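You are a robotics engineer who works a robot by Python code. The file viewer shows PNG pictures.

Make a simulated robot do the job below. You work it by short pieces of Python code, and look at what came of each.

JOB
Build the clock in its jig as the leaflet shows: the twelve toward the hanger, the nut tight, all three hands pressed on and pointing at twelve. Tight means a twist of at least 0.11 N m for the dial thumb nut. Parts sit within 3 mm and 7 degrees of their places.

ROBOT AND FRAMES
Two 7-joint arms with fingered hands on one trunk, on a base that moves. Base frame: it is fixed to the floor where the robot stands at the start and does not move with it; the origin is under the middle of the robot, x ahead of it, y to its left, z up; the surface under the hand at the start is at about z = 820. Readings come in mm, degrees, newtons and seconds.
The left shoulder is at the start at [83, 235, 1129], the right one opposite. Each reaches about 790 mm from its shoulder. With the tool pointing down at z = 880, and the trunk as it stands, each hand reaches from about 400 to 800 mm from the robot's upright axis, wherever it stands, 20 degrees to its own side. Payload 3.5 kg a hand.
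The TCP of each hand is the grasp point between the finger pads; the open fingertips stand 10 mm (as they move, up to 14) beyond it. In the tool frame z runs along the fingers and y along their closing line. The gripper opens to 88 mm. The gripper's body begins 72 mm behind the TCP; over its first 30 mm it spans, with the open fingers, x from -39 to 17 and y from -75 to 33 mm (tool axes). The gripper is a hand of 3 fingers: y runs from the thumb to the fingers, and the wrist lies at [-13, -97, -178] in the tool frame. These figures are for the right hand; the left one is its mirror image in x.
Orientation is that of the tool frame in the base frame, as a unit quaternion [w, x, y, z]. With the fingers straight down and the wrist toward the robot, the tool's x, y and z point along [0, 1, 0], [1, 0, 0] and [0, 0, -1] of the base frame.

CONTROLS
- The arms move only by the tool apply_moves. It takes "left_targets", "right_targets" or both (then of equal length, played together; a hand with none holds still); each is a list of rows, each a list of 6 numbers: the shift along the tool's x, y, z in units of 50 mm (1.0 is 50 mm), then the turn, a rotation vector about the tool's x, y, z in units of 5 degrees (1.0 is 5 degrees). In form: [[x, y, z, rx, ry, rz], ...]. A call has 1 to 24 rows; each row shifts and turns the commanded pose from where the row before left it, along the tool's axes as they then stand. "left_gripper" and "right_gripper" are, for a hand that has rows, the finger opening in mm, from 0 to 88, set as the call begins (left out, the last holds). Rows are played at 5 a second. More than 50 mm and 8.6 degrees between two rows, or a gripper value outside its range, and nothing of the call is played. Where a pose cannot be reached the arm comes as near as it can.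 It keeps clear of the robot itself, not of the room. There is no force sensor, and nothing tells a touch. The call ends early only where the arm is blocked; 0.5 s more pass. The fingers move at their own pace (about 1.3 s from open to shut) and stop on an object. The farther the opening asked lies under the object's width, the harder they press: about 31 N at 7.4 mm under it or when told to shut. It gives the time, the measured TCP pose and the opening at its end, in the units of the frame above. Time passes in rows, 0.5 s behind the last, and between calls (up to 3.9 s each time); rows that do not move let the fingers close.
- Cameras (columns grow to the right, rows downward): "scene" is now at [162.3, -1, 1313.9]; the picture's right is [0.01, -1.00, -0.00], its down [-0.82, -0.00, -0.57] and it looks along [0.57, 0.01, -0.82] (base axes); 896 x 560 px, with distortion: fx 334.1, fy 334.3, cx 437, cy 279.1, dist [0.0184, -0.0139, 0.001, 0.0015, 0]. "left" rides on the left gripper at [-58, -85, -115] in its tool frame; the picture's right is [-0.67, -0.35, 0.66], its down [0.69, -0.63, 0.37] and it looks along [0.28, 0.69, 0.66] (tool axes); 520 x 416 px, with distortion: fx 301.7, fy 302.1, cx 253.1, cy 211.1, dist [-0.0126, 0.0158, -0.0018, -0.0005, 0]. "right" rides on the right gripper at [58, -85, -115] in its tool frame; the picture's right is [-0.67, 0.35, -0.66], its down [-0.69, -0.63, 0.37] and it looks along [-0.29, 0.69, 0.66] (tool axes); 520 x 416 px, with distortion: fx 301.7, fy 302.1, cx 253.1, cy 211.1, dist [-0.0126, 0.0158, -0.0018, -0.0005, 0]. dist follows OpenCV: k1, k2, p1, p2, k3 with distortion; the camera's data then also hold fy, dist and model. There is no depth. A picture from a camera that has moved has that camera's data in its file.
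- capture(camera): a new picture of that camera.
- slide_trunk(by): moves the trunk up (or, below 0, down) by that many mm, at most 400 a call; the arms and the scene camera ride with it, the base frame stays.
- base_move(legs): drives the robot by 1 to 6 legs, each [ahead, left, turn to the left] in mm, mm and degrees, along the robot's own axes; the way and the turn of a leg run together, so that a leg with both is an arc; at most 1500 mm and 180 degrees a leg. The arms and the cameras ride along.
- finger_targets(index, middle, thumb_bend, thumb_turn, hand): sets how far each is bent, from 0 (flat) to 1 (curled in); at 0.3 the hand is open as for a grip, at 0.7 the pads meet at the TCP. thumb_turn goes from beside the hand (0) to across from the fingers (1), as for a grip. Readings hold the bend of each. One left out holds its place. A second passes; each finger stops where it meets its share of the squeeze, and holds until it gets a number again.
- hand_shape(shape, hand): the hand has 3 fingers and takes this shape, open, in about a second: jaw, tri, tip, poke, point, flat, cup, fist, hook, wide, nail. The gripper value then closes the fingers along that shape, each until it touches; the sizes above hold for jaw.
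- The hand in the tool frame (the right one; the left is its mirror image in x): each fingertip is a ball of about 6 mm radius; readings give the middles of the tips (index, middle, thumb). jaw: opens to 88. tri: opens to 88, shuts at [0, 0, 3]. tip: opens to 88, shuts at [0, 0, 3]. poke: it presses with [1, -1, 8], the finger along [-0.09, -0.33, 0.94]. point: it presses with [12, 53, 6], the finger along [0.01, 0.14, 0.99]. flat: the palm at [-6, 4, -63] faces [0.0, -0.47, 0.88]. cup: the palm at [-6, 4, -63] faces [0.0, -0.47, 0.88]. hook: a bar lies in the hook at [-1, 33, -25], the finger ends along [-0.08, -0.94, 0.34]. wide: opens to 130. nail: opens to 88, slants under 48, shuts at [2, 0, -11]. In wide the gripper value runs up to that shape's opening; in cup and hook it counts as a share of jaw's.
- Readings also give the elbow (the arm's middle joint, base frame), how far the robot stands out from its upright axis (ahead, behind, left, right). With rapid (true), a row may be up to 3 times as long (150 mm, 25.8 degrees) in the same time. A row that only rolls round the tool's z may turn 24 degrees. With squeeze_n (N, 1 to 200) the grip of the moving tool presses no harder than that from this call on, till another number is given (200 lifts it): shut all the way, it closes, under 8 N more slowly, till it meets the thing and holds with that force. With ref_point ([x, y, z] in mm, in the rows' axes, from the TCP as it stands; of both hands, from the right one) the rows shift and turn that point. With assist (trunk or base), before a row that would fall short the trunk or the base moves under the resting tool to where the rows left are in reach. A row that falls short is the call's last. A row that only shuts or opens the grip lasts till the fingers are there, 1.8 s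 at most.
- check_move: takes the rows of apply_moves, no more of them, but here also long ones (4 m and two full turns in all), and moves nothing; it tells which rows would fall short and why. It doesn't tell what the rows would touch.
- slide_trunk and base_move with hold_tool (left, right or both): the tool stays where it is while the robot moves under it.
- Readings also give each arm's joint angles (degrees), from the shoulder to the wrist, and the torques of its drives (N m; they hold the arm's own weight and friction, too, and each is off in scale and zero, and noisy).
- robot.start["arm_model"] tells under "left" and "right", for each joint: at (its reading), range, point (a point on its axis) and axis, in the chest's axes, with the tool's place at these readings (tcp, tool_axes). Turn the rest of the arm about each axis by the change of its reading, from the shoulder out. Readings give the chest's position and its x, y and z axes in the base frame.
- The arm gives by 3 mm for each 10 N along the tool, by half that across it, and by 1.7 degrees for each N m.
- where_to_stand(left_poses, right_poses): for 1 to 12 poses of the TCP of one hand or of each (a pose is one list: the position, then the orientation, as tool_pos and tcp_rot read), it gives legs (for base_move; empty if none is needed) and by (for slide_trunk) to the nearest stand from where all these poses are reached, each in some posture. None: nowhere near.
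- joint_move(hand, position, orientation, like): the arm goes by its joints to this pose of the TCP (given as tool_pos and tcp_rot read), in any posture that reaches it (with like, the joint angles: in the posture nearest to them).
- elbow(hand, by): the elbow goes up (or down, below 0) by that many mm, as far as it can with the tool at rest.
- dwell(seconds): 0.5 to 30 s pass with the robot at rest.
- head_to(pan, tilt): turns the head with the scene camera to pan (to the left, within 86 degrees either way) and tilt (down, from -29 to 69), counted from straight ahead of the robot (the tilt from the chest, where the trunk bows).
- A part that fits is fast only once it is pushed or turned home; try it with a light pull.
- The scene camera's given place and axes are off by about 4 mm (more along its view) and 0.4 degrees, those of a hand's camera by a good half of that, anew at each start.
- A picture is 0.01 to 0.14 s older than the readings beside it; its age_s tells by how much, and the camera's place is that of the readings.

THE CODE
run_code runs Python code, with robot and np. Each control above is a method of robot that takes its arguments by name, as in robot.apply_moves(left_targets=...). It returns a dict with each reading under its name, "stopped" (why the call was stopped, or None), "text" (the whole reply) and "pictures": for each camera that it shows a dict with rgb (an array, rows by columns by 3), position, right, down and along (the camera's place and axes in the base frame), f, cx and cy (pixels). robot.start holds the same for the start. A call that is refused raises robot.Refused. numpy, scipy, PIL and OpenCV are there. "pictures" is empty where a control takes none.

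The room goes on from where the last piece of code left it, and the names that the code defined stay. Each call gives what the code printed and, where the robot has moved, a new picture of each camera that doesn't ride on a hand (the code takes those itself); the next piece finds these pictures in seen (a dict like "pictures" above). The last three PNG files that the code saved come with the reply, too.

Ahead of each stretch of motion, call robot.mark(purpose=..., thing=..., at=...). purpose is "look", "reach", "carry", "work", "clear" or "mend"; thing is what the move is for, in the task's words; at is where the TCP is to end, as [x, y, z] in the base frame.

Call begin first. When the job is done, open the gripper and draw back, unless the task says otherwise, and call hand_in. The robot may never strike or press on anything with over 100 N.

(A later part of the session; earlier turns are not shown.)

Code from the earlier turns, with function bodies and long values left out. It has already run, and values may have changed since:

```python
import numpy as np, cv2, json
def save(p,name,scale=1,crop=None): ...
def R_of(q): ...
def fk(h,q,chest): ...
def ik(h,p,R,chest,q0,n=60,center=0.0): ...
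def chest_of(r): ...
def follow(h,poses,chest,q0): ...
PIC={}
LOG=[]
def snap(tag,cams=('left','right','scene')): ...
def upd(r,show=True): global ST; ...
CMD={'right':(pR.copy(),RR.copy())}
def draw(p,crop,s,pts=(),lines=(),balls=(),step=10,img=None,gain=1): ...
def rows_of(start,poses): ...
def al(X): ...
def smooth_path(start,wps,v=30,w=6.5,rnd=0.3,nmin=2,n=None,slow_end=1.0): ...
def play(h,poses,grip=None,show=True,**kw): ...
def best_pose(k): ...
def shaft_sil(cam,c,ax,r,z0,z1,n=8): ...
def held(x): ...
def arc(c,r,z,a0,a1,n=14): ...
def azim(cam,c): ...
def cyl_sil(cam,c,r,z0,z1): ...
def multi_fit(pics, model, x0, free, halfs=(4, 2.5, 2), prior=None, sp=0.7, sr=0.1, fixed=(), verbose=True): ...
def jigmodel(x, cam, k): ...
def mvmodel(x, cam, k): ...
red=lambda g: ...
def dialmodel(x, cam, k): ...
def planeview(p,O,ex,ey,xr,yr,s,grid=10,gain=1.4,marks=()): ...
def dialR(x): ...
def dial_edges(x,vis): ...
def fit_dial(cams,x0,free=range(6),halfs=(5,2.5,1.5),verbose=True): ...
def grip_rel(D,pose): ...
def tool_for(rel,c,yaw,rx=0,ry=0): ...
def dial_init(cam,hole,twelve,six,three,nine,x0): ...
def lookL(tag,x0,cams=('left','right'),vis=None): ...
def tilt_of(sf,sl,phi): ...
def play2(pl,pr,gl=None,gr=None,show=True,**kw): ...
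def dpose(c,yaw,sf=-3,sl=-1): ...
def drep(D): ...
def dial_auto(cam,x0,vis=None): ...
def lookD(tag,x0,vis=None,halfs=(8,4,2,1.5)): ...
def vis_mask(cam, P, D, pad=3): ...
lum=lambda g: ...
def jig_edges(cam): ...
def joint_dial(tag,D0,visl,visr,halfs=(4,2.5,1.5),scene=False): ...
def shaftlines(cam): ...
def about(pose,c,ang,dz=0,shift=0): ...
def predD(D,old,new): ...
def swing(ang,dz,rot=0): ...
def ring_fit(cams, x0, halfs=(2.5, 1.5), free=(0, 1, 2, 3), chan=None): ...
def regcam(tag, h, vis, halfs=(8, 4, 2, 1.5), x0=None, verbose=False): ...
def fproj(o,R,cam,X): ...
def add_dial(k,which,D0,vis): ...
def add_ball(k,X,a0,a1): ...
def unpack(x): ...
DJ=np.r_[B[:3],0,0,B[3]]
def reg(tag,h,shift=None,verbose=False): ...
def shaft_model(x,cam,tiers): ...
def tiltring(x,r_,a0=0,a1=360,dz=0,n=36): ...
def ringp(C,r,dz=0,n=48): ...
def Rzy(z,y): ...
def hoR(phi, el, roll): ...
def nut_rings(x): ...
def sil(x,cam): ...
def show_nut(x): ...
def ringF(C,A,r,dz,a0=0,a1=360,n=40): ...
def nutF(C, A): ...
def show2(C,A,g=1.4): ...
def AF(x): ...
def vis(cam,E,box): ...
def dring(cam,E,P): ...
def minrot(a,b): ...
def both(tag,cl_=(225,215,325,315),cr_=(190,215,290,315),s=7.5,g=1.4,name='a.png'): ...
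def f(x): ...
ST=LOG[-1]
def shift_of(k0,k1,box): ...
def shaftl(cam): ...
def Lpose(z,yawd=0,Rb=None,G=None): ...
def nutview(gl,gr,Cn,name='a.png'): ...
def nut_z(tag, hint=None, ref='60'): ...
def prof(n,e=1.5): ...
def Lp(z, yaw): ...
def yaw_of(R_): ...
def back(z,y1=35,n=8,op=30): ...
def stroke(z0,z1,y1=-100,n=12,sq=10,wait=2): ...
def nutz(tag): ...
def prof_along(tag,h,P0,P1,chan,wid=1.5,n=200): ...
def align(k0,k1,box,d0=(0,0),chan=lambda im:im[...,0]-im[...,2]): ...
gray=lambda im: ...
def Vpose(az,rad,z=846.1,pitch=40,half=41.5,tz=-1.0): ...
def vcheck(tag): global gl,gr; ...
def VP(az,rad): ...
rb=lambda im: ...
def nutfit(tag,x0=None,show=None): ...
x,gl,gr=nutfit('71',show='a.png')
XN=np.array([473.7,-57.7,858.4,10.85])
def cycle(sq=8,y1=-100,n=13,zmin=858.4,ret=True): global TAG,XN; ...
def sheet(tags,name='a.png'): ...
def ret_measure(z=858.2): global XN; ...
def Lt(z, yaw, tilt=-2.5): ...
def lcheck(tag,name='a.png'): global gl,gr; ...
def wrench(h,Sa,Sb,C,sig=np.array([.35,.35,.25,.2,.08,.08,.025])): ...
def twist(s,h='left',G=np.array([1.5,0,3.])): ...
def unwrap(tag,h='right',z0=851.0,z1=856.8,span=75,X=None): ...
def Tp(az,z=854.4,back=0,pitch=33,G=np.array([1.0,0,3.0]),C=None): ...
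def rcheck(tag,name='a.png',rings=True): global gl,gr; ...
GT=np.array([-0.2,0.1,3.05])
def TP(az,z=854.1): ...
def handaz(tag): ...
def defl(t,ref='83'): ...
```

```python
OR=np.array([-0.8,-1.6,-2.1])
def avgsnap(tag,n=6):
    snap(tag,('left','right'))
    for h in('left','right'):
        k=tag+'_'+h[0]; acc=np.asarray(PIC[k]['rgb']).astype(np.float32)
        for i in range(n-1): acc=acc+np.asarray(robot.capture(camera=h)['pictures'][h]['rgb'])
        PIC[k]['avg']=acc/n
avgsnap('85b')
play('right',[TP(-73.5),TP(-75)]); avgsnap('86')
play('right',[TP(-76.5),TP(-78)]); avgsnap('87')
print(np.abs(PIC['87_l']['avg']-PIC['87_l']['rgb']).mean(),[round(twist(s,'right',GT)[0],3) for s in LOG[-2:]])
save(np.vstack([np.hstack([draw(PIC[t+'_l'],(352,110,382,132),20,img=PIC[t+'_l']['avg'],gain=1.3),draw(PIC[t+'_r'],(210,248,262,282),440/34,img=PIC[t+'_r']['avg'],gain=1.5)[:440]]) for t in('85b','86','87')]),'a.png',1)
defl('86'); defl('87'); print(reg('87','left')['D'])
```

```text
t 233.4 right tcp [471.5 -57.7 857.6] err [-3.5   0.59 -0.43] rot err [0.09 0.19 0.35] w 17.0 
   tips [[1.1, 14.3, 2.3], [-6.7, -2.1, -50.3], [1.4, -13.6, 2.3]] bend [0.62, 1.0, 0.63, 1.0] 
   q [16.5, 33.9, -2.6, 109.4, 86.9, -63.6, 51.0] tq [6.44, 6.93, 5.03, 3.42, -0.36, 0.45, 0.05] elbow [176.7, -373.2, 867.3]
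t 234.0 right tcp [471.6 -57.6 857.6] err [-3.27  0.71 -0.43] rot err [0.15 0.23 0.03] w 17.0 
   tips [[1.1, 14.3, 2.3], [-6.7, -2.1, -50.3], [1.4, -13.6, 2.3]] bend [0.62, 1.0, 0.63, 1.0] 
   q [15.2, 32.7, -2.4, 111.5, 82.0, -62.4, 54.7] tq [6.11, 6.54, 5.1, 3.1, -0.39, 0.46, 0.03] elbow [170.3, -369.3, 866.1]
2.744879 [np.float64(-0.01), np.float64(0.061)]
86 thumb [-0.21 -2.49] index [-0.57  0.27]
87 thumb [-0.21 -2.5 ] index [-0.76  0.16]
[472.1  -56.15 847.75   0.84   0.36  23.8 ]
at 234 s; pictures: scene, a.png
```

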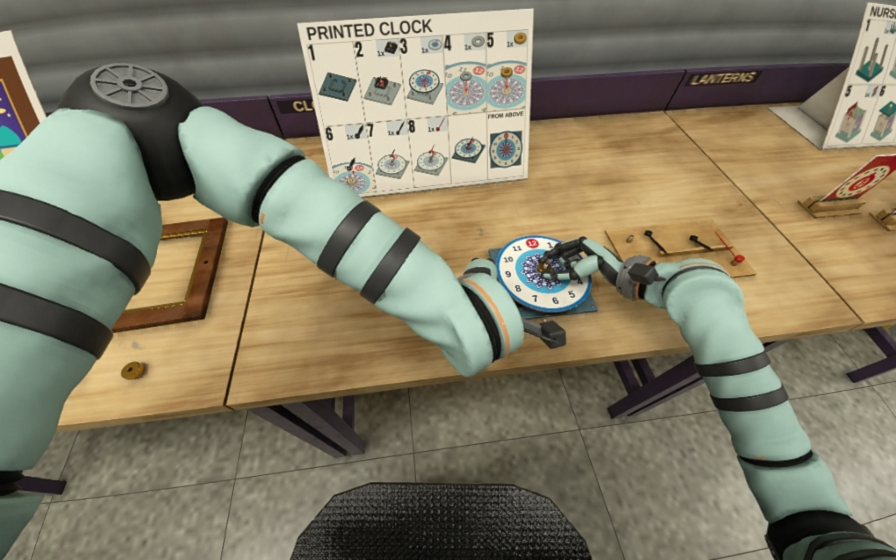

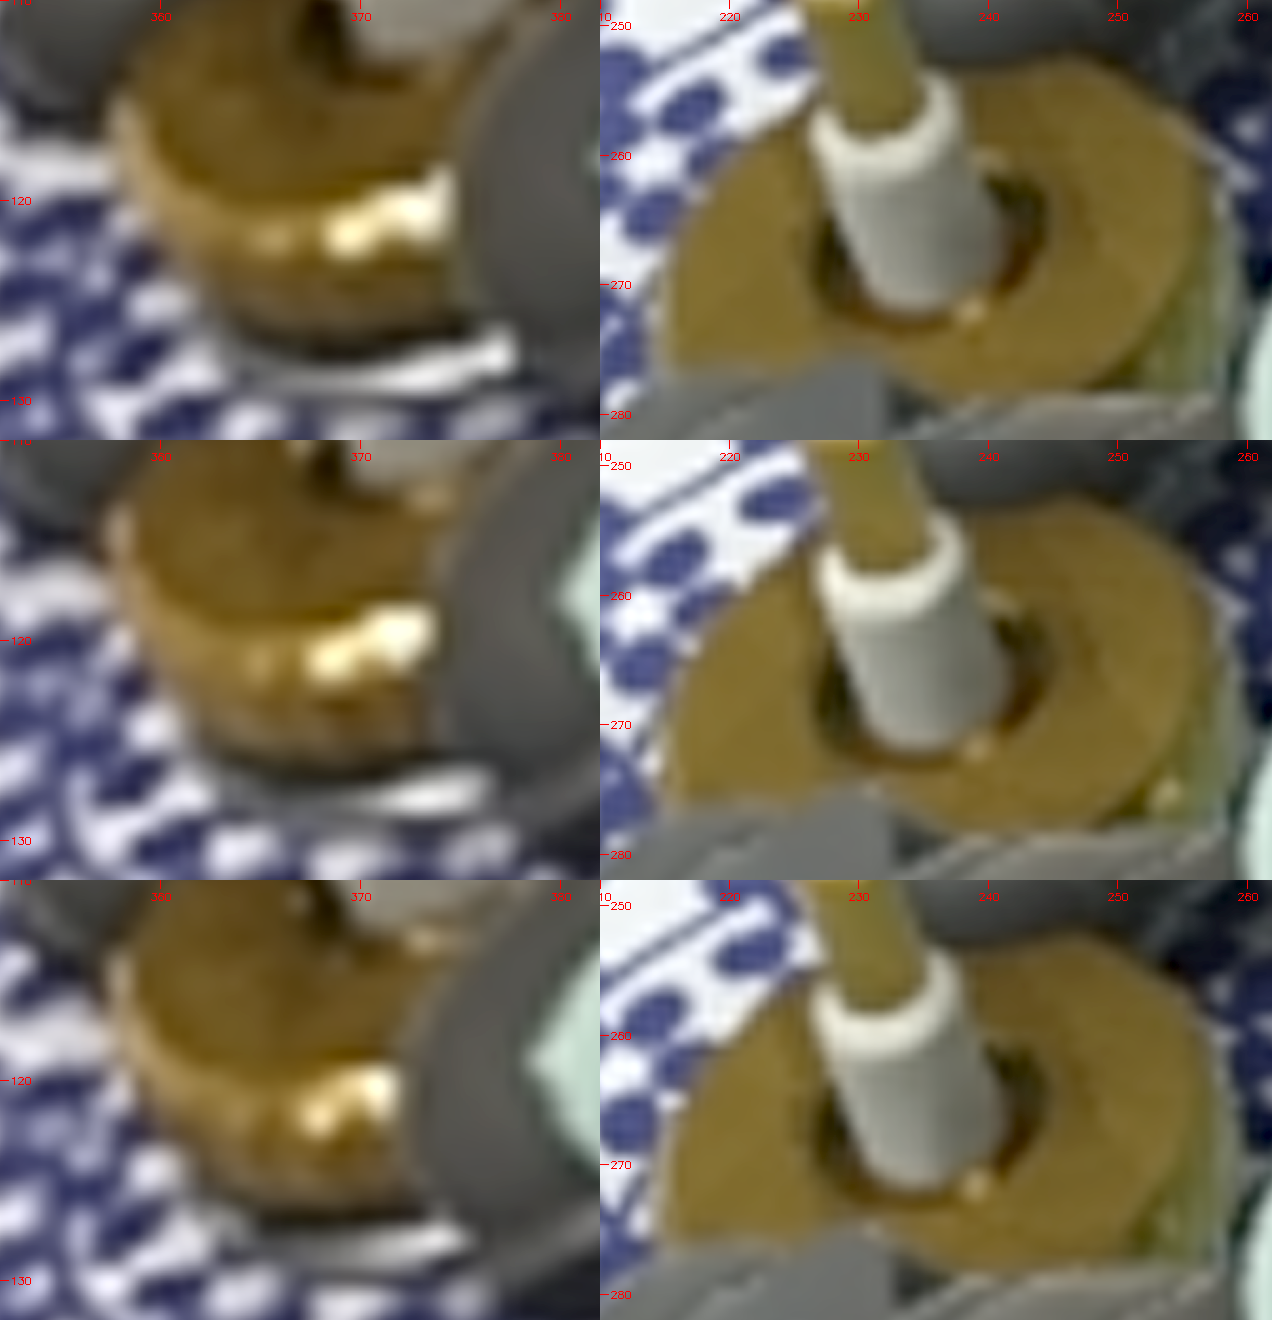

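```python
OR=np.array([0.72,-2.61,-2.63])
print(robot.check_move(right_targets=rows_of(CMD['right'],[TP(a) for a in list(np.linspace(-78,-18,8))+list(np.linspace(-18,-88,9))]))['text'])
p0,R0=CMD['right']; dp=p0-TP(-78)[0]
def rback(a0,a1,z=855.2,n=8,dp=0):
    ps=[CMD['right']]+[(TP(a0+(a1-a0)*s,z=854.1+(z-854.1)*min(1,4*s))[0]+dp*(1-min(1,3*s)),TP(a0+(a1-a0)*s)[1]) for s in prof(n)]
    play('right',ps,grip=30,rapid=True)
robot.mark(purpose='work',thing='dial thumb nut',at=list(TP(-85)[0]))
rback(-78,-20,dp=dp)
rcheck('88'); print(nutfit('88',XN)[0],nutfit('82',XN)[0],round(twist(ST,'right',GT)[0],3))
```

```text
every row is in reach
right fingertips at the last pose, as now bent (base frame): [[487.0, -55.0, 856.0], [471.0, -105.0, 878.0], [458.0, -57.0, 856.0]]
t 236.9 right tcp [473.7 -57.6 858.4] err [-1.51 -1.78 -1.26] rot err [ 0.46 -0.05  0.08] w 30.3 
   tips [[0.6, 20.9, 3.0], [-6.6, -3.1, -40.2], [-0.7, -21.5, 2.5]] bend [0.56, 0.93, 0.57, 1.0] 
   q [49.2, 37.0, -18.9, 62.0, 146.3, -114.2, 18.5] tq [13.23, 6.8, 3.63, 3.36, 0.44, 0.28, 0.01] elbow [317.6, -309.6, 946.6]
off [-0.23 -2.04 -1.93] dial L [471.32 -55.72 847.43  -0.09  -0.11  23.94] R 24.80583760245053 [(856.7, 21.1), (855.7, 21.4)] nut in tool [-2.08 -0.13  2.97]
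[473.6  -57.52 856.32  10.74] [473.65 -57.52 856.36  10.64] 0.148
at 237 s; pictures: scene, a.png
```

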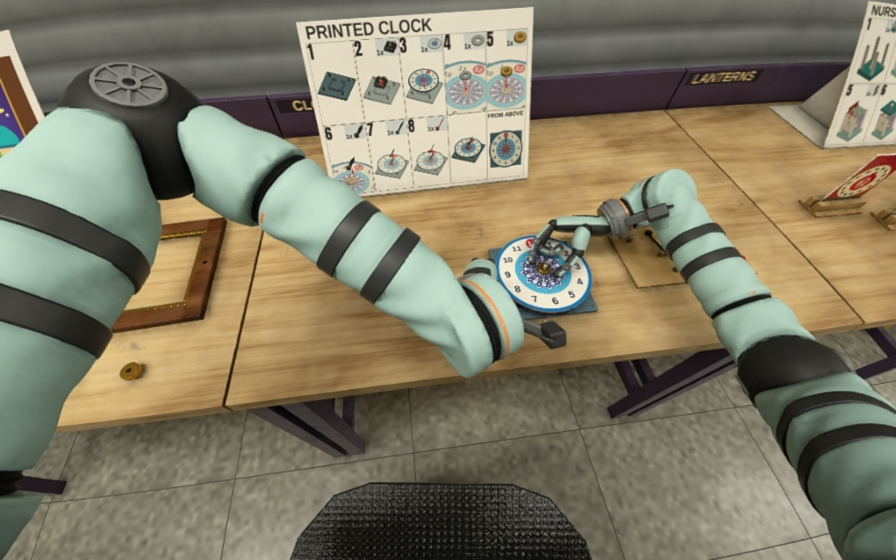

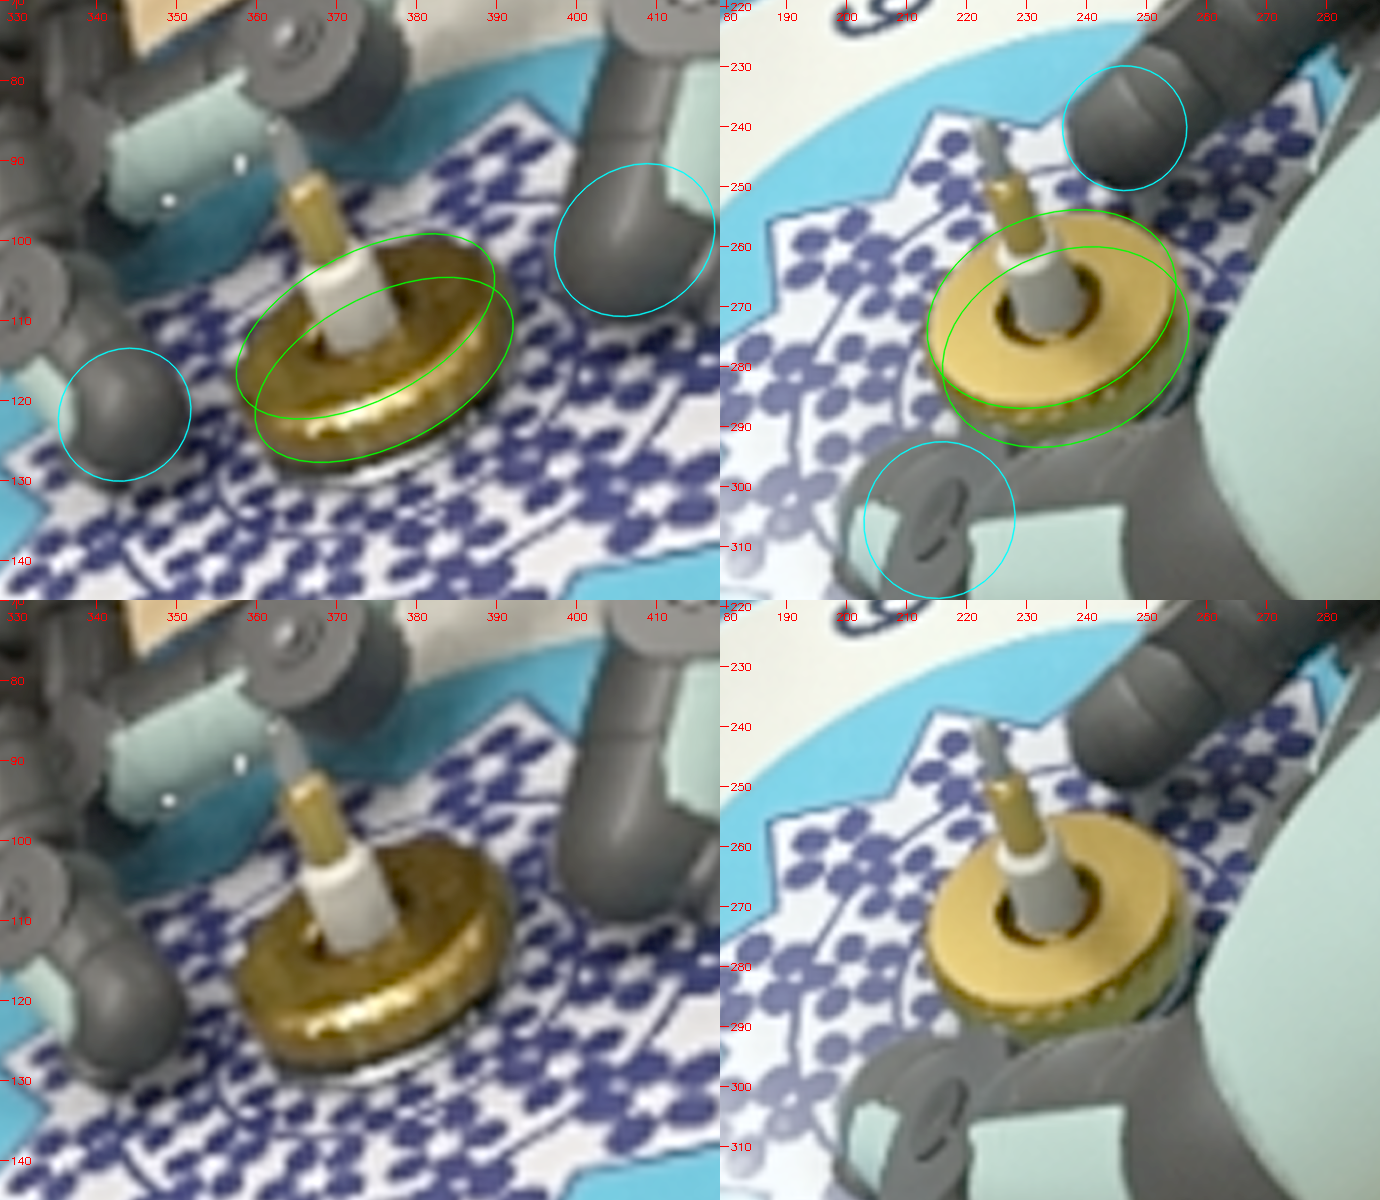

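```python
OR=np.array([0.1,-2.2,-2.1])
play('right',[TP(-20,854.5),TP(-20,853.9),TP(-20,853.9)],grip=0,squeeze_n=16,show=False); avgsnap('89',3); T0=twist(ST,'right',GT)[0]
play('right',[TP(-20-46*s,853.9) for s in prof(9)]); avgsnap('90',4)
rcheck('90c'); defl('90','89'); defl('90'); print(T0,twist(ST,'right',GT)[0],np.round(handaz('90'),2))
```

```text
t 240.2 right tcp [473.2 -59.1 856.8] err [-1.26 -1.53 -1.03] rot err [-0.12  0.12 -0.14] w 17.2 
   tips [[0.5, 13.2, 3.0], [-7.3, -1.7, -49.0], [0.8, -12.0, 2.0]] bend [0.64, 1.0, 0.64, 1.0] 
   q [20.5, 38.1, -5.2, 103.2, 100.1, -66.2, 41.5] tq [8.03, 6.33, 4.25, 3.69, 0.33, 0.4, -0.01] elbow [202.0, -382.5, 884.3]
off [-0.46 -2.76 -1.8 ] dial L [471.5  -55.41 847.22  -0.04  -0.09  22.66] R 22.735232816738 [(854.7, 12.4), (855.7, 12.9)] nut in tool [0.11 0.85 3.19]
90 thumb [ 2.86 -5.05] index [-1.19  1.34]
90 thumb [ 1.62 -4.34] index [-1.14  1.32]
0.1669939298990005 0.22871042553483065 [-65.99  22.72  22.65 -66.06]
at 240 s; pictures: scene, a.png
```

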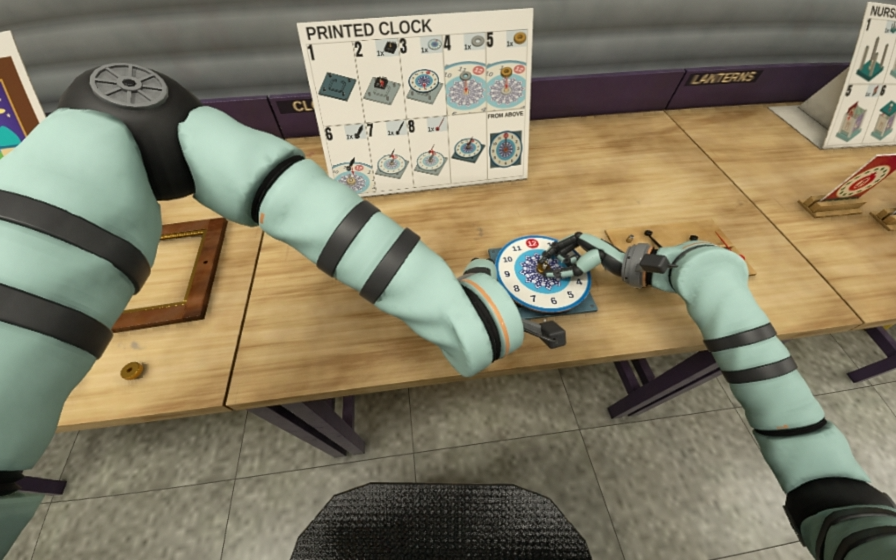

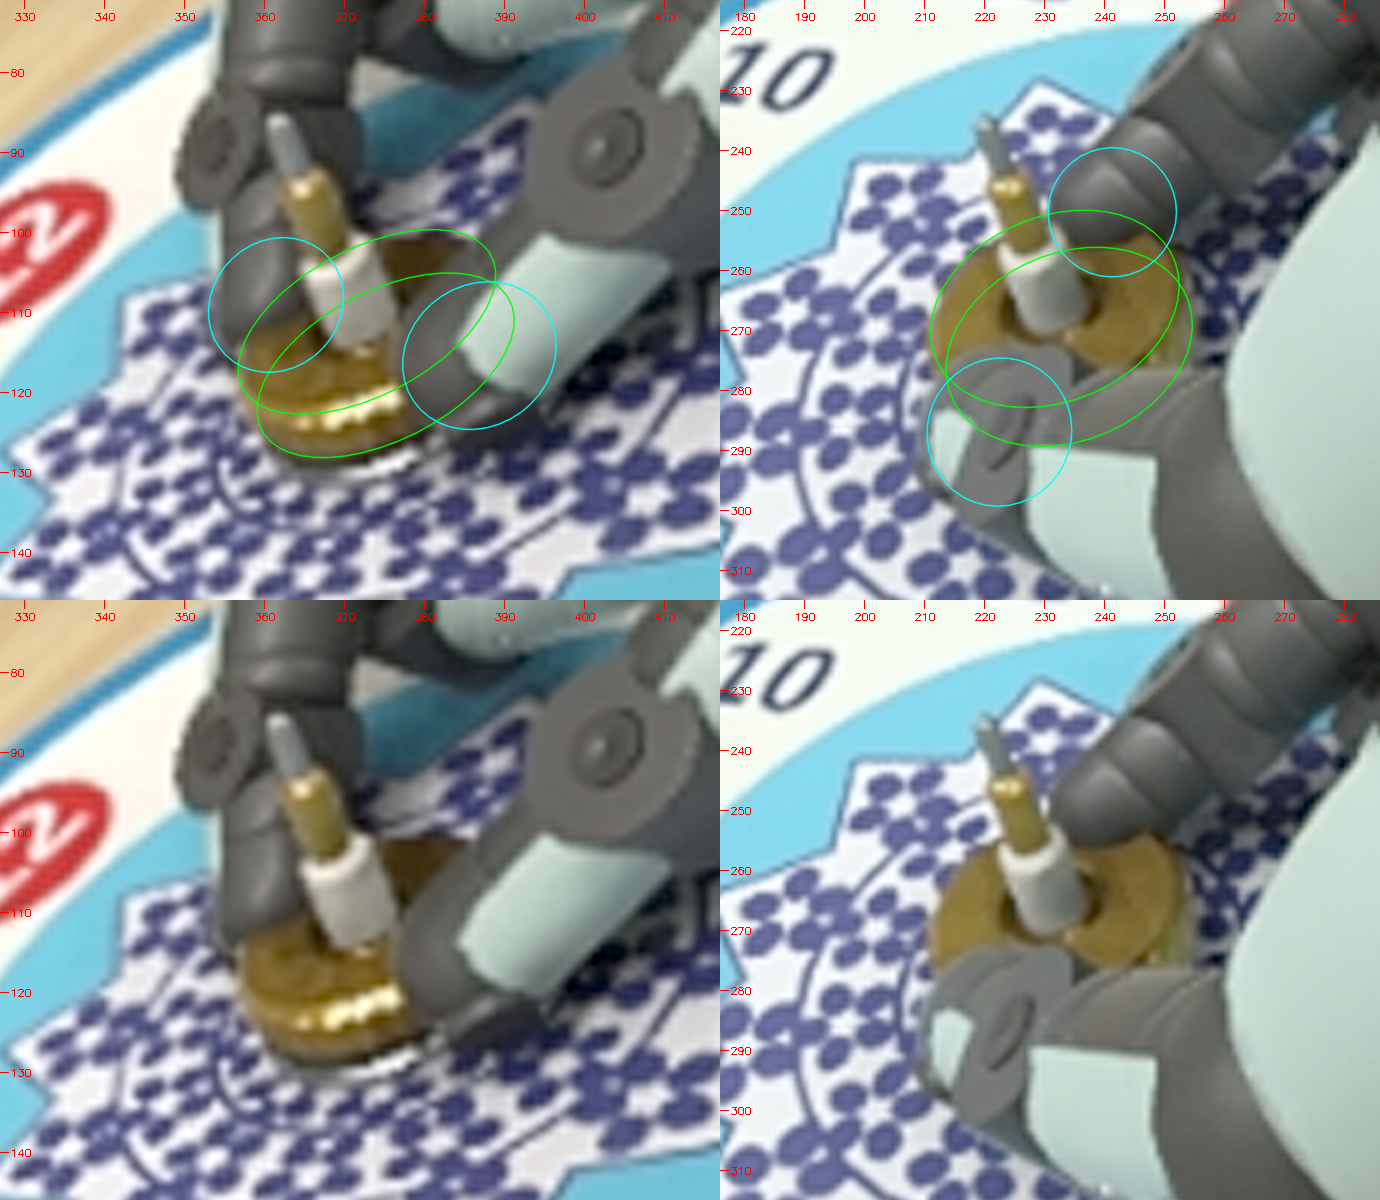

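```python
play('right',[TP(-67.5,853.9),TP(-69,853.9)]); avgsnap('91',4)
play('right',[TP(-70.5,853.9),TP(-72,853.9)]); avgsnap('92',4)
print([round(twist(s,'right',GT)[0],3) for s in LOG[-3:]])
save(np.vstack([np.hstack([draw(PIC[t+'_l'],(352,110,382,132),20,img=PIC[t+'_l']['avg'],gain=1.3),draw(PIC[t+'_r'],(205,248,262,282),440/34,img=PIC[t+'_r']['avg'],gain=1.5)[:440]]) for t in('90','91','92')]),'a.png',1)
defl('91','90'); defl('92','90'); print(reg('92','left')['D'],np.round(handaz('92'),2))
```

```text
t 241.0 right tcp [472.7 -58.7 856.8] err [-1.64 -1.08 -1.03] rot err [-0.19  0.24  0.01] w 16.7 
   tips [[0.6, 12.5, 3.2], [-7.3, -1.7, -49.0], [0.8, -12.0, 2.0]] bend [0.63, 1.0, 0.64, 1.0] 
   q [19.1, 37.6, -4.9, 105.5, 95.9, -64.0, 44.6] tq [7.39, 6.11, 3.81, 3.93, 0.25, 0.43, 0.08] elbow [194.3, -383.2, 882.9]
t 242.4 right tcp [472.8 -59.2 856.5] err [-1.42 -1.55 -1.33] rot err [ 0.09  0.25 -0.01] w 17.1 
   tips [[0.8, 13.0, 2.9], [-7.3, -1.7, -49.0], [0.8, -12.0, 2.0]] bend [0.64, 1.0, 0.64, 1.0] 
   q [17.6, 36.2, -3.8, 107.4, 91.6, -63.3, 47.7] tq [6.86, 6.15, 3.6, 3.41, 0.06, 0.28, 0.01] elbow [185.7, -377.6, 877.1]
[np.float64(0.229), np.float64(-0.007), np.float64(0.087)]
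91 thumb [-0.42 -0.11] index [0.51 0.33]
92 thumb [-0.76 -0.25] index [0.71 0.28]
[471.73 -55.04 847.37  -0.04  -0.1   22.73] [-71.82  22.73  22.73 -71.82]
at 242 s; pictures: scene, a.png
```

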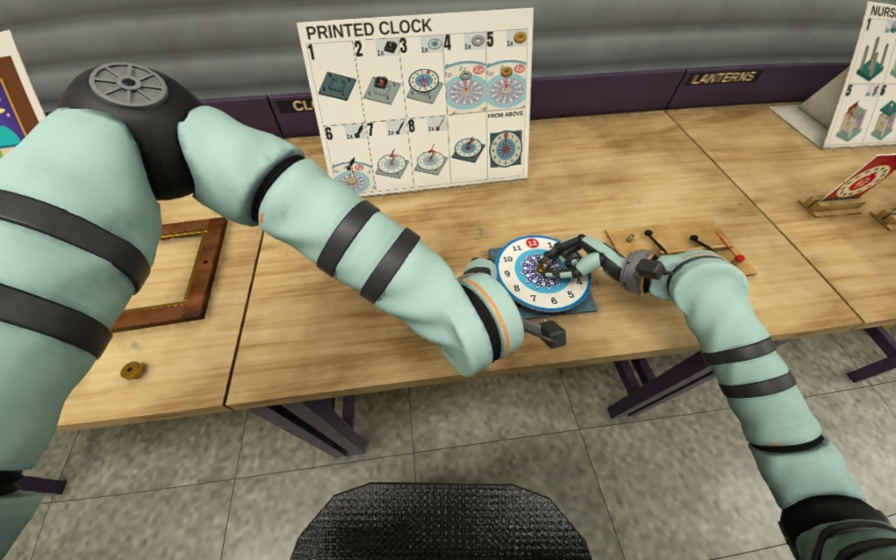

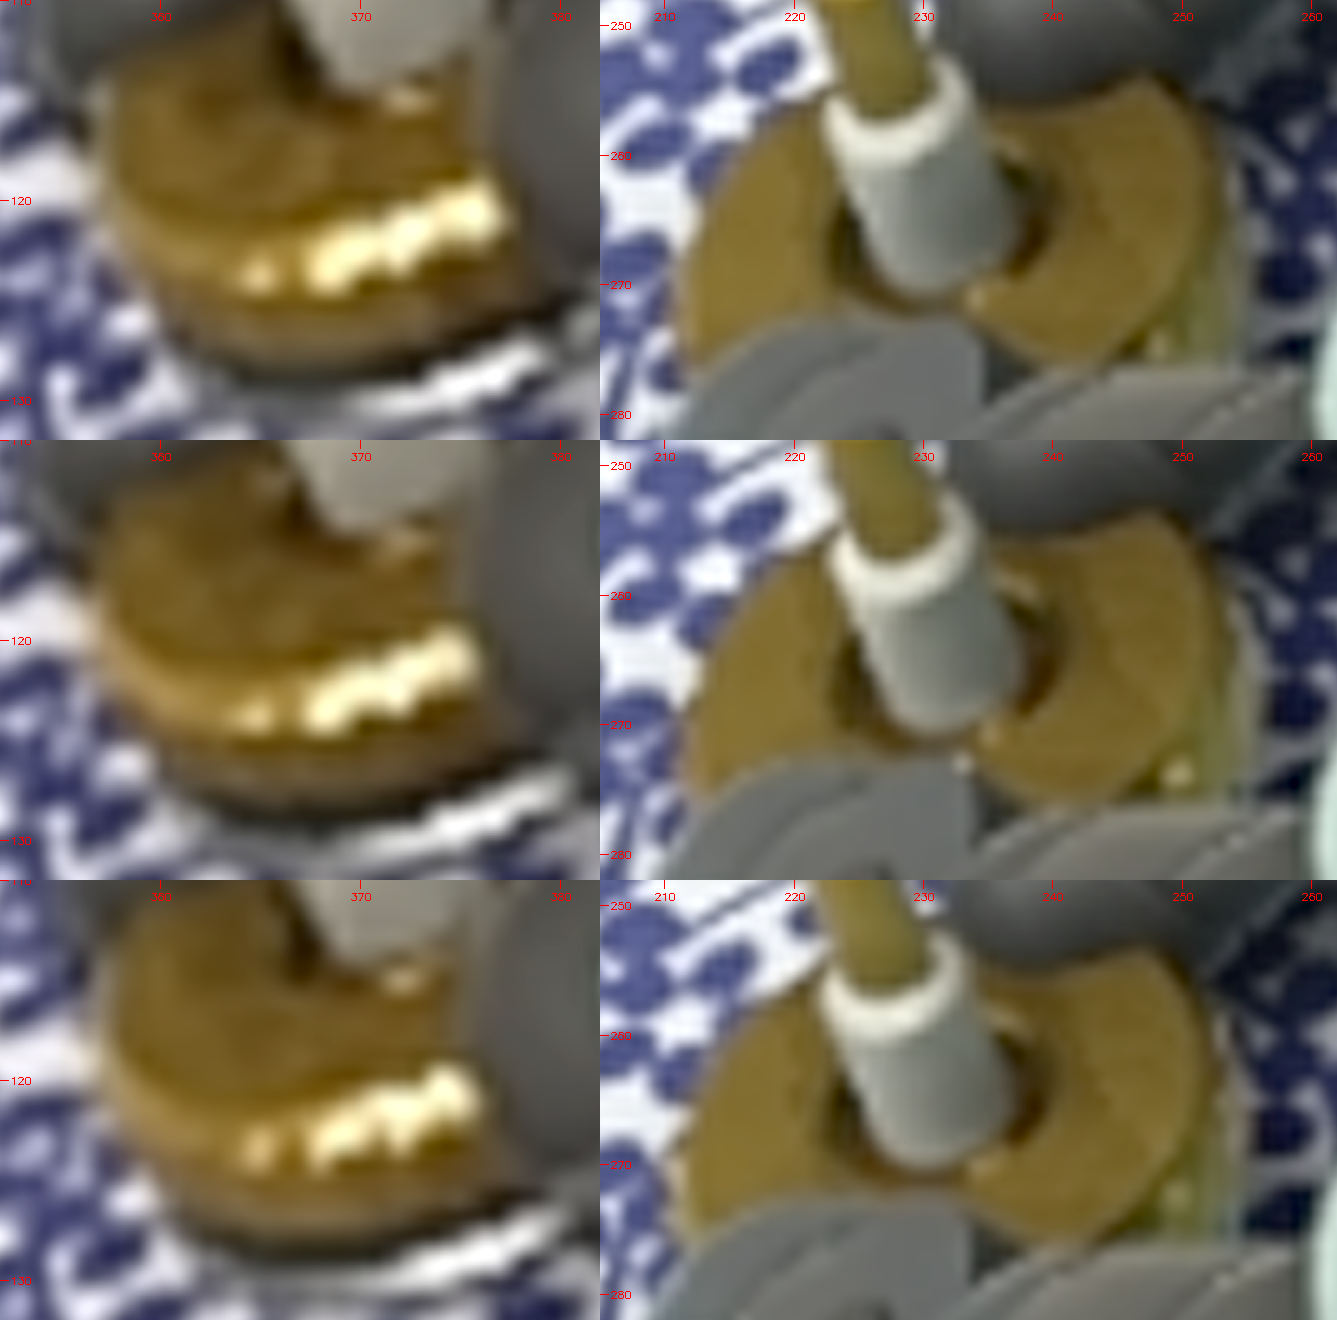

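```python
def avgq(h='right',n=12):
    S=[]
    for i in range(n):
        r=robot.dwell(seconds=0.5); upd(r,False); S.append(ST)
    tq=np.array([s[h+'_joint torques'] for s in S]); T=np.array([twist(s,h,GT)[0] for s in S])
    print('tq',tq.mean(0).round(3),'sd',tq.std(0).round(3),'T',T.round(2),T.mean().round(3),'tips',S[-1][h+'_fingertips']); return tq.mean(0),S[-1]
tqL,SL=avgq(n=10); avgsnap('93',4); defl('93','92')
print(twist(ST,'right',GT)[1])
```

```text
tq [ 6.15  6.73  3.43  2.94 -0.14 -0.04 -0.01] sd [0.18 0.14 0.06 0.12 0.04 0.07 0.02] T [ 0.04 -0.07  0.09 -0.    0.02  0.02 -0.03 -0.14  0.    0.02] -0.005 tips [[-0.4, 13.0, 2.9], [-7.3, -1.7, -49.0], [1.1, -10.5, 2.5]]
93 thumb [ 0.62 -1.32] index [0.03 0.58]
[ 0.18  0.37 -2.6 ]
at 248 s; pictures: scene
```

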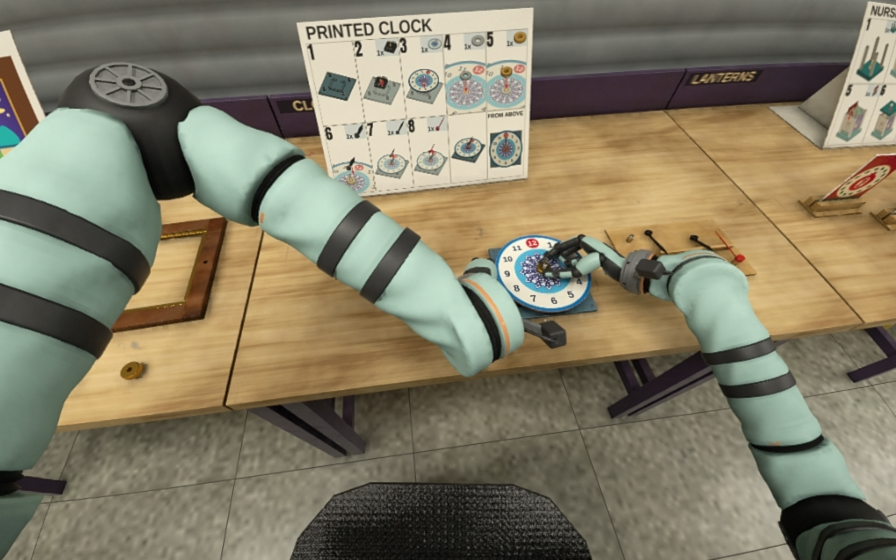

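```python
play('right',[TP(-72,853.9),TP(-72,854.6),TP(-72,855.2)],grip=30)
tq0,S0=avgq(n=8); avgsnap('94',4)
SLm=dict(SL); SLm['right_joint torques']=tqL
print(wrench('right',SLm,tq0,np.array(SL['right_tool_pos'])+R_of(SL['right_tcp_rot'])@GT,sig=np.array([.25,.25,.15,.15,.04,.04,.012])))
rcheck('94c'); print(nutfit('94',XN)[0],np.round(handaz('93'),2),np.round(handaz('94'),2))
print('hand spring-back px',align('93_r','94_r',(200,20,400,90),chan=gray),align('93_r','94_r',(20,20,150,150),chan=gray))
```

```text
t 249.4 right tcp [473.4 -59.2 857.1] err [-0.82 -1.55 -2.03] rot err [0.1  0.43 0.01] w 27.9 
   tips [[0.3, 19.0, 2.6], [-8.1, -4.3, -40.7], [0.3, -18.9, 2.3]] bend [0.58, 0.94, 0.58, 1.0] 
   q [17.8, 36.2, -3.9, 107.5, 91.5, -63.3, 48.1] tq [7.85, 6.21, 3.68, 3.83, 0.24, 0.4, 0.05] elbow [187.8, -380.8, 876.6]
tq [7.54 6.15 3.64 3.94 0.22 0.39 0.01] sd [0.14 0.09 0.08 0.09 0.02 0.01 0.02] T [0.24 0.18 0.08 0.18 0.08 0.15 0.16 0.15] 0.153 tips [[0.1, 21.0, 3.2], [-6.7, -3.0, -39.8], [0.3, -20.8, 3.5]]
(array([-0.57, -1.8 , -2.16,  0.01,  0.02, -0.11]), array([0.61, 0.52, 0.32, 0.05, 0.05, 0.1 ]), array([ 0.04,  0.07, -0.01, -0.05,  0.01,  0.  ,  0.  ]))
off [-0.34 -2.81 -2.48] dial L [472.02 -55.1  847.28  -0.07  -0.13  23.63] R 23.488644409446934 [(854.9, 20.3), (855.1, 21.5)] nut in tool [-0.34  0.71  3.67]
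[473.65 -57.37 856.62  10.5 ] [-71.72  22.81  22.63 -71.9 ] [-71.95  23.5   23.64 -71.8 ]
hand spring-back px [-0.7   0.59] [-0.86  0.6 ]
at 253 s; pictures: scene, a.png
```

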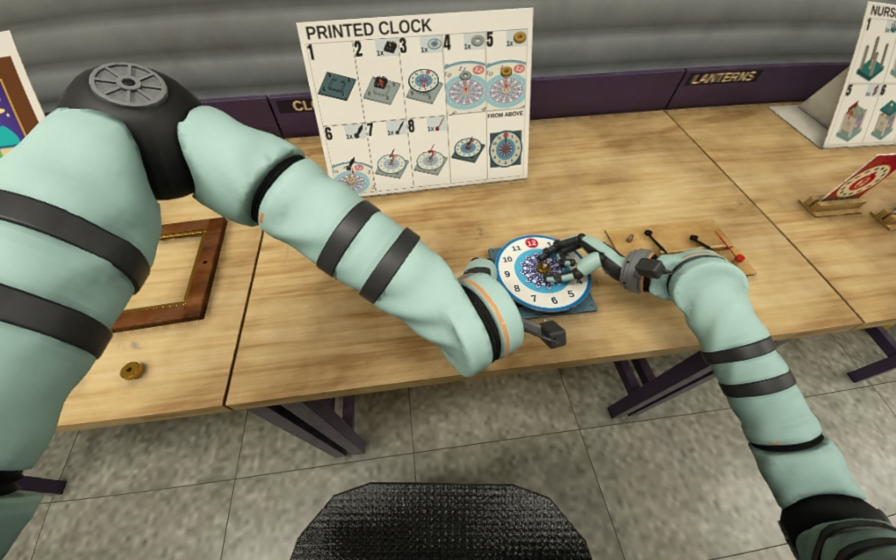

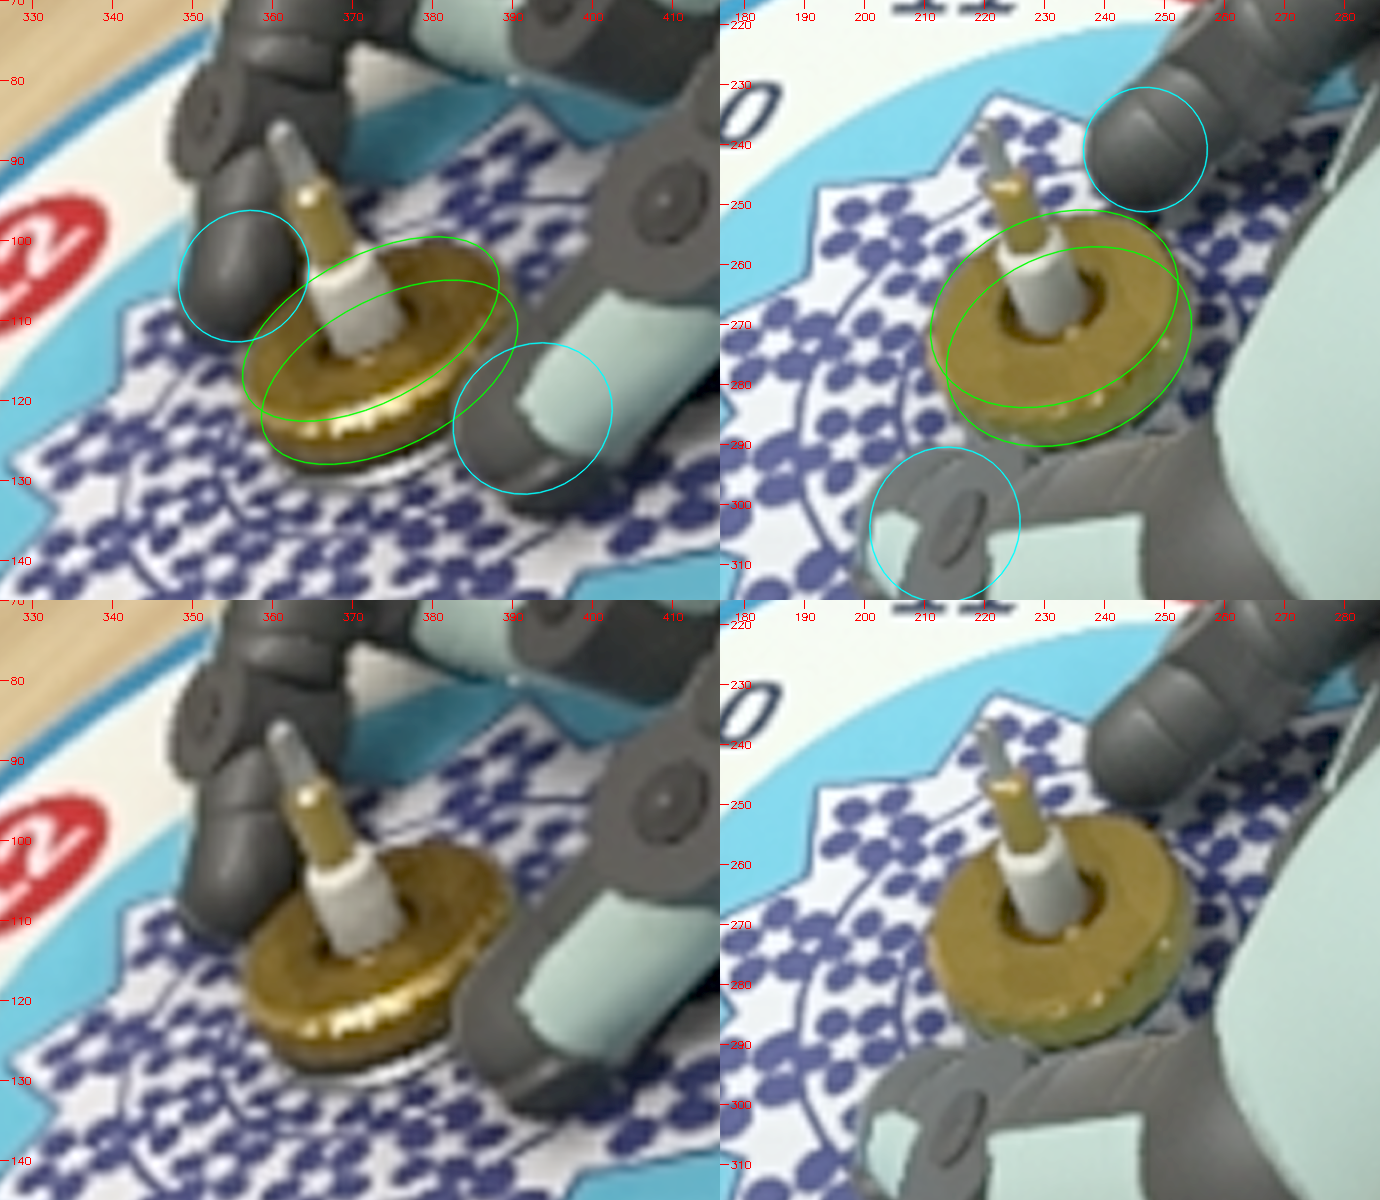

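```python
ch=chest_of(ST)
QS={-20:[49.2,37.0,-18.9,62.0,146.3,-114.2,18.5],-42:[33.9,38.3,-8.9,83.9,126.3,-90.0,26.4],-56:[25.6,36.9,-4.6,95.2,112.3,-77.8,34.0],-66:[20.5,38.1,-5.2,103.2,100.1,-66.2,41.5],-72:[17.6,36.2,-3.8,107.4,91.6,-63.3,47.7],-78:[15.2,32.7,-2.4,111.5,82.0,-62.4,54.7],-90:[11,30,-2,118,63,-60,70]}
ks=np.array(sorted(QS)); QA=np.array([QS[k] for k in ks])
def qat(az,pose): return ik('right',pose[0],pose[1],ch,np.array([np.interp(az,ks,QA[:,j]) for j in range(7)]))[0]
def simstroke(azs,offs=None,tau=0.15):
    azs=np.r_[azs,[azs[-1]]*4]; offs=np.zeros((len(azs),3)) if offs is None else np.r_[offs,np.zeros((4,3))]
    t=np.arange(len(azs))*.2; ta=np.arange(0,t[-1],.1); A=np.interp(ta,t,azs); O=np.array([np.interp(ta,t,offs[:,k]) for k in range(3)]).T
    Q=np.array([qat(a,(TP(a,853.9)[0]+o,TP(a)[1])) for a,o in zip(A,O)]); tf=np.arange(0,t[-1],.01); Qf=np.array([np.interp(tf-.1,ta,Q[:,j]) for j in range(7)]).T
    y=Q[0].copy(); out=[]
    for i,qq in enumerate(Qf):
        y=y+(qq-y)*.01/tau
        if i%5==0:
            p_,R_=fk('right',y,ch)[:2]; out.append(np.r_[tf[i],np.degrees(np.arctan2(-R_[1,2],-R_[0,2])),p_+R_@GT-(np.r_[XN[:2],853.9]-OR)])
    out=np.array(out); return out,np.gradient(out[:,1],out[:,0])
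for name,azs in (('old',[-20]+list(-20-46*prof(9))),('60',[-22,-28,-40,-52,-64,-76,-82]),('80',[-26,-34,-50,-66,-82]),('100',[-26,-36,-56,-76,-82])):
    o,w=simstroke(np.array(azs,float)); i=np.argmax(np.linalg.norm(o[:,2:],axis=1)); print(name,'peak speed',w.min().round(),'max err',o[i].round(1))
```

```text
old peak speed -30.0 max err [  1.7 -59.7   0.1   0.2  -1. ]
60 peak speed -60.0 max err [  1.1 -67.   -0.3   1.5  -4.3]
80 peak speed -77.0 max err [  0.9 -69.8  -0.8   3.   -7.4]
100 peak speed -92.0 max err [  0.7 -61.2  -0.7   3.4  -8.8]
at 253 s; pictures: none, as the robot has not moved
```

```python
def sim2(posef,azs,q0,tau=0.15,h='right',offs=None):
    azs=np.r_[azs,[azs[-1]]*4]; t=np.arange(len(azs))*.2; ta=np.arange(0,t[-1],.1); A=np.interp(ta,t,azs); Q=[]; q=q0
    offs=np.zeros((len(azs),3)) if offs is None else np.r_[offs,np.zeros((4,3))]; O=np.array([np.interp(ta,t,offs[:,k]) for k in range(3)]).T
    for a,o in zip(A,O):
        p_,R_=posef(a); q=ik(h,p_+o,R_,ch,q)[0]; Q.append(q)
    Q=np.array(Q); tf=np.arange(0,t[-1],.01); Qf=np.array([np.interp(tf-.1,ta,Q[:,j]) for j in range(7)]).T; y=Q[0].copy(); out=[]; C0=posef(azs[0])[0]+posef(azs[0])[1]@GT
    for i,qq in enumerate(Qf):
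        y=y+(qq-y)*.01/tau
        if i%5==0:
            p_,R_=fk(h,y,ch)[:2]; out.append(np.r_[tf[i],np.degrees(np.arctan2(R_[1,1],R_[0,1])),p_+R_@GT-C0])
    out=np.array(out); return out,np.gradient(np.unwrap(np.radians(out[:,1]))*57.3,out[:,0]),Q
for pitch in (33,45,60,90):
    for a0 in (20,0,-20,-40):
        pf=lambda a:Tp(a,z=853.9,pitch=min(pitch,89.9),G=GT)
        q0=follow('right',smooth_path(CMD['right'],[pf(a0)],n=8),ch,ST['right_joint angles'])[-1]
        if q0[1]*200>1: continue
        o,w,Q=sim2(pf,a0-np.array([0,8,24,40,56,62.]),q0[0]); i=np.argmax(np.linalg.norm(o[:,2:],axis=1)); print(pitch,a0,'speed',w.min().round(),'max err',o[i,2:].round(1),'dq',(Q[-1]-Q[0]).round(),'q0',Q[0].round())
```

```text
33 0 speed -79.0 max err [-1.5  3.4 -4.5] dq [-44.   3.  24.  70. -57.  70.  20.] q0 [  67.   27.  -22.   29.  160. -149.   19.]
33 -20 speed -79.0 max err [-1.2  3.8 -5.7] dq [-35. -10.  15.  54. -65.  51.  33.] q0 [  49.   32.  -10.   59.  142. -123.   23.]
33 -40 speed -77.0 max err [-1.3  4.9 -6.6] dq [-27. -23.   6.  44. -79.  31.  45.] q0 [  36.   33.   -3.   79.  125. -100.   28.]
45 0 speed -80.0 max err [-0.6  1.2 -4.4] dq [-35.   7.  18.  53. -55.  58.  35.] q0 [  60.   34.  -26.   51.  150. -131.   10.]
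45 -20 speed -78.0 max err [-0.6  1.5 -5.6] dq [-29.  -5.  10.  46. -66.  38.  50.] q0 [  47.   36.  -14.   71.  133. -112.   18.]
45 -40 speed -76.0 max err [-1.5  2.9 -6.3] dq [-21. -16.   3.  37. -75.  11.  64.] q0 [ 36.  39.  -9.  88. 118. -92.  27.]
60 20 speed -80.0 max err [-0.2 -0.3 -2.8] dq [-27.  16.  15.  43. -45.  56.  37.] q0 [  66.   37.  -39.   56.  151. -129.   -9.]
60 0 speed -79.0 max err [ 0.1 -0.5 -3.6] dq [-25.   7.  10.  41. -54.  40.  53.] q0 [  55.   40.  -26.   70.  136. -116.    2.]
60 -20 speed -77.0 max err [-0.6 -0.1 -4.3] dq [-19.  -1.   4.  36. -60.  17.  69.] q0 [  45.   42.  -19.   84.  122. -100.   13.]
60 -40 speed -77.0 max err [-1.8  1.  -4.8] dq [-11. -10.  -2.  27. -58. -16.  82.] q0 [ 37.  46. -17.  98. 106. -83.  28.]
90 20 speed -78.0 max err [-0.3 -1.2 -2. ] dq [-10.   4.   0.  25. -47.  15.  69.] q0 [  51.   46.  -28.   90.  122. -103.  -25.]
90 0 speed -78.0 max err [-1.1 -0.8 -2.1] dq [ -4.  -1.  -5.  20. -42.  -9.  81.] q0 [ 45.  48. -26.  99. 108. -91.  -8.]
90 -20 speed -79.0 max err [-1.6 -0.3 -2.4] dq [  2.  -8.  -8.  11. -27. -35.  88.] q0 [ 43.  51. -28. 108.  92. -83.  14.]
90 -40 speed -81.0 max err [-1.6 -0.5 -2.6] dq [  6. -15.  -7.   2.  -3. -58.  91.] q0 [ 43.  53. -32. 115.  77. -83.  43.]
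at 253 s; pictures: none, as the robot has not moved
```

```python
robot.mark(purpose='work',thing='dial thumb nut',at=list(TP(-83)[0]))
ps=[TP(-72+52*s,855.2+2.0*np.sin(np.pi*s)-1.0*s) for s in prof(8)]+[TP(-20,853.9)]
play('right',ps,rapid=True,show=False); avgsnap('95',4)
play('right',[TP(-20,853.9)]*8,grip=0,squeeze_n=16)
rcheck('96')
azs=np.array([-20,-27,-41,-55,-69,-80,-83.]); pf=lambda a:TP(a,853.9)
o,w,Q=sim2(pf,azs,np.array(ST['right_joint angles'])); print(w.min(),o[::4].round(1))
offs=-np.array([np.interp(np.arange(len(azs))*.2+.22,o[:,0],o[:,2+k]) for k in range(3)]).T*[.7,.7,.5]; offs[0]=0; offs[-1]*=0.5
o2,w2,Q=sim2(pf,azs,np.array(ST['right_joint angles']),offs=offs); print(offs.round(1),o2[::2,2:].round(1))
```

```text
t 257.3 right tcp [473.9 -57.6 856.7] err [-1.93 -1.37 -1.13] rot err [ 0.18 -0.15  0.1 ] w 15.8 
   tips [[0.4, 14.7, 3.2], [-7.2, -2.8, -46.9], [0.0, -14.4, 2.4]] bend [0.61, 0.98, 0.63, 1.0] 
   q [49.5, 37.4, -20.1, 61.5, 146.6, -113.6, 17.7] tq [12.02, 8.08, 3.35, 1.96, -0.44, -0.15, -0.06] elbow [318.8, -312.3, 953.9]
off [-2.03 -1.96 -1.38] dial L [472.23 -55.85 846.59  -0.04  -0.03  23.78] R 23.33554754347747 [(855.1, 14.3), (855.1, 15.1)] nut in tool [-1.55  0.6   1.44]
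-70.07282904472015 [[ 0.  70.  -0.  -0.   0. ]
 [ 0.2 68.9 -0.   0.  -0.1]
 [ 0.4 62.8 -0.3  0.5 -0.7]
 [ 0.6 51.1 -0.5  1.2 -2.4]
 [ 0.8 37.5 -0.2  1.4 -4.2]
 [ 1.  24.   0.3  1.1 -5.6]
 [ 1.2 13.5  0.1  0.9 -4.3]
 [ 1.4  8.8 -0.   0.4 -1.6]
 [ 1.6  7.5 -0.   0.1 -0.5]
 [ 1.8  7.1 -0.   0.  -0.1]]
[[ 0.   0.   0. ]
 [ 0.2 -0.4  0.4]
 [ 0.4 -0.9  1.3]
 [ 0.1 -1.   2.2]
 [-0.2 -0.8  2.8]
 [-0.  -0.6  2. ]
 [ 0.  -0.1  0.4]] [[-0.  -0.   0. ]
 [-0.  -0.   0. ]
 [ 0.  -0.  -0. ]
 [ 0.  -0.  -0. ]
 [-0.1  0.1 -0.3]
 [-0.2  0.3 -0.7]
 [-0.2  0.4 -1.2]
 [-0.2  0.5 -1.7]
 [-0.   0.5 -2.2]
 [ 0.2  0.4 -2.9]
 [ 0.3  0.3 -3.2]
 [ 0.2  0.3 -3.3]
 [ 0.1  0.3 -2.4]
 [-0.   0.3 -1.5]
 [-0.   0.2 -0.9]
 [-0.   0.1 -0.5]
 [-0.   0.1 -0.2]
 [-0.   0.  -0.1]
 [-0.   0.  -0.1]
 [-0.   0.  -0. ]]
at 257 s; pictures: scene, a.png
```

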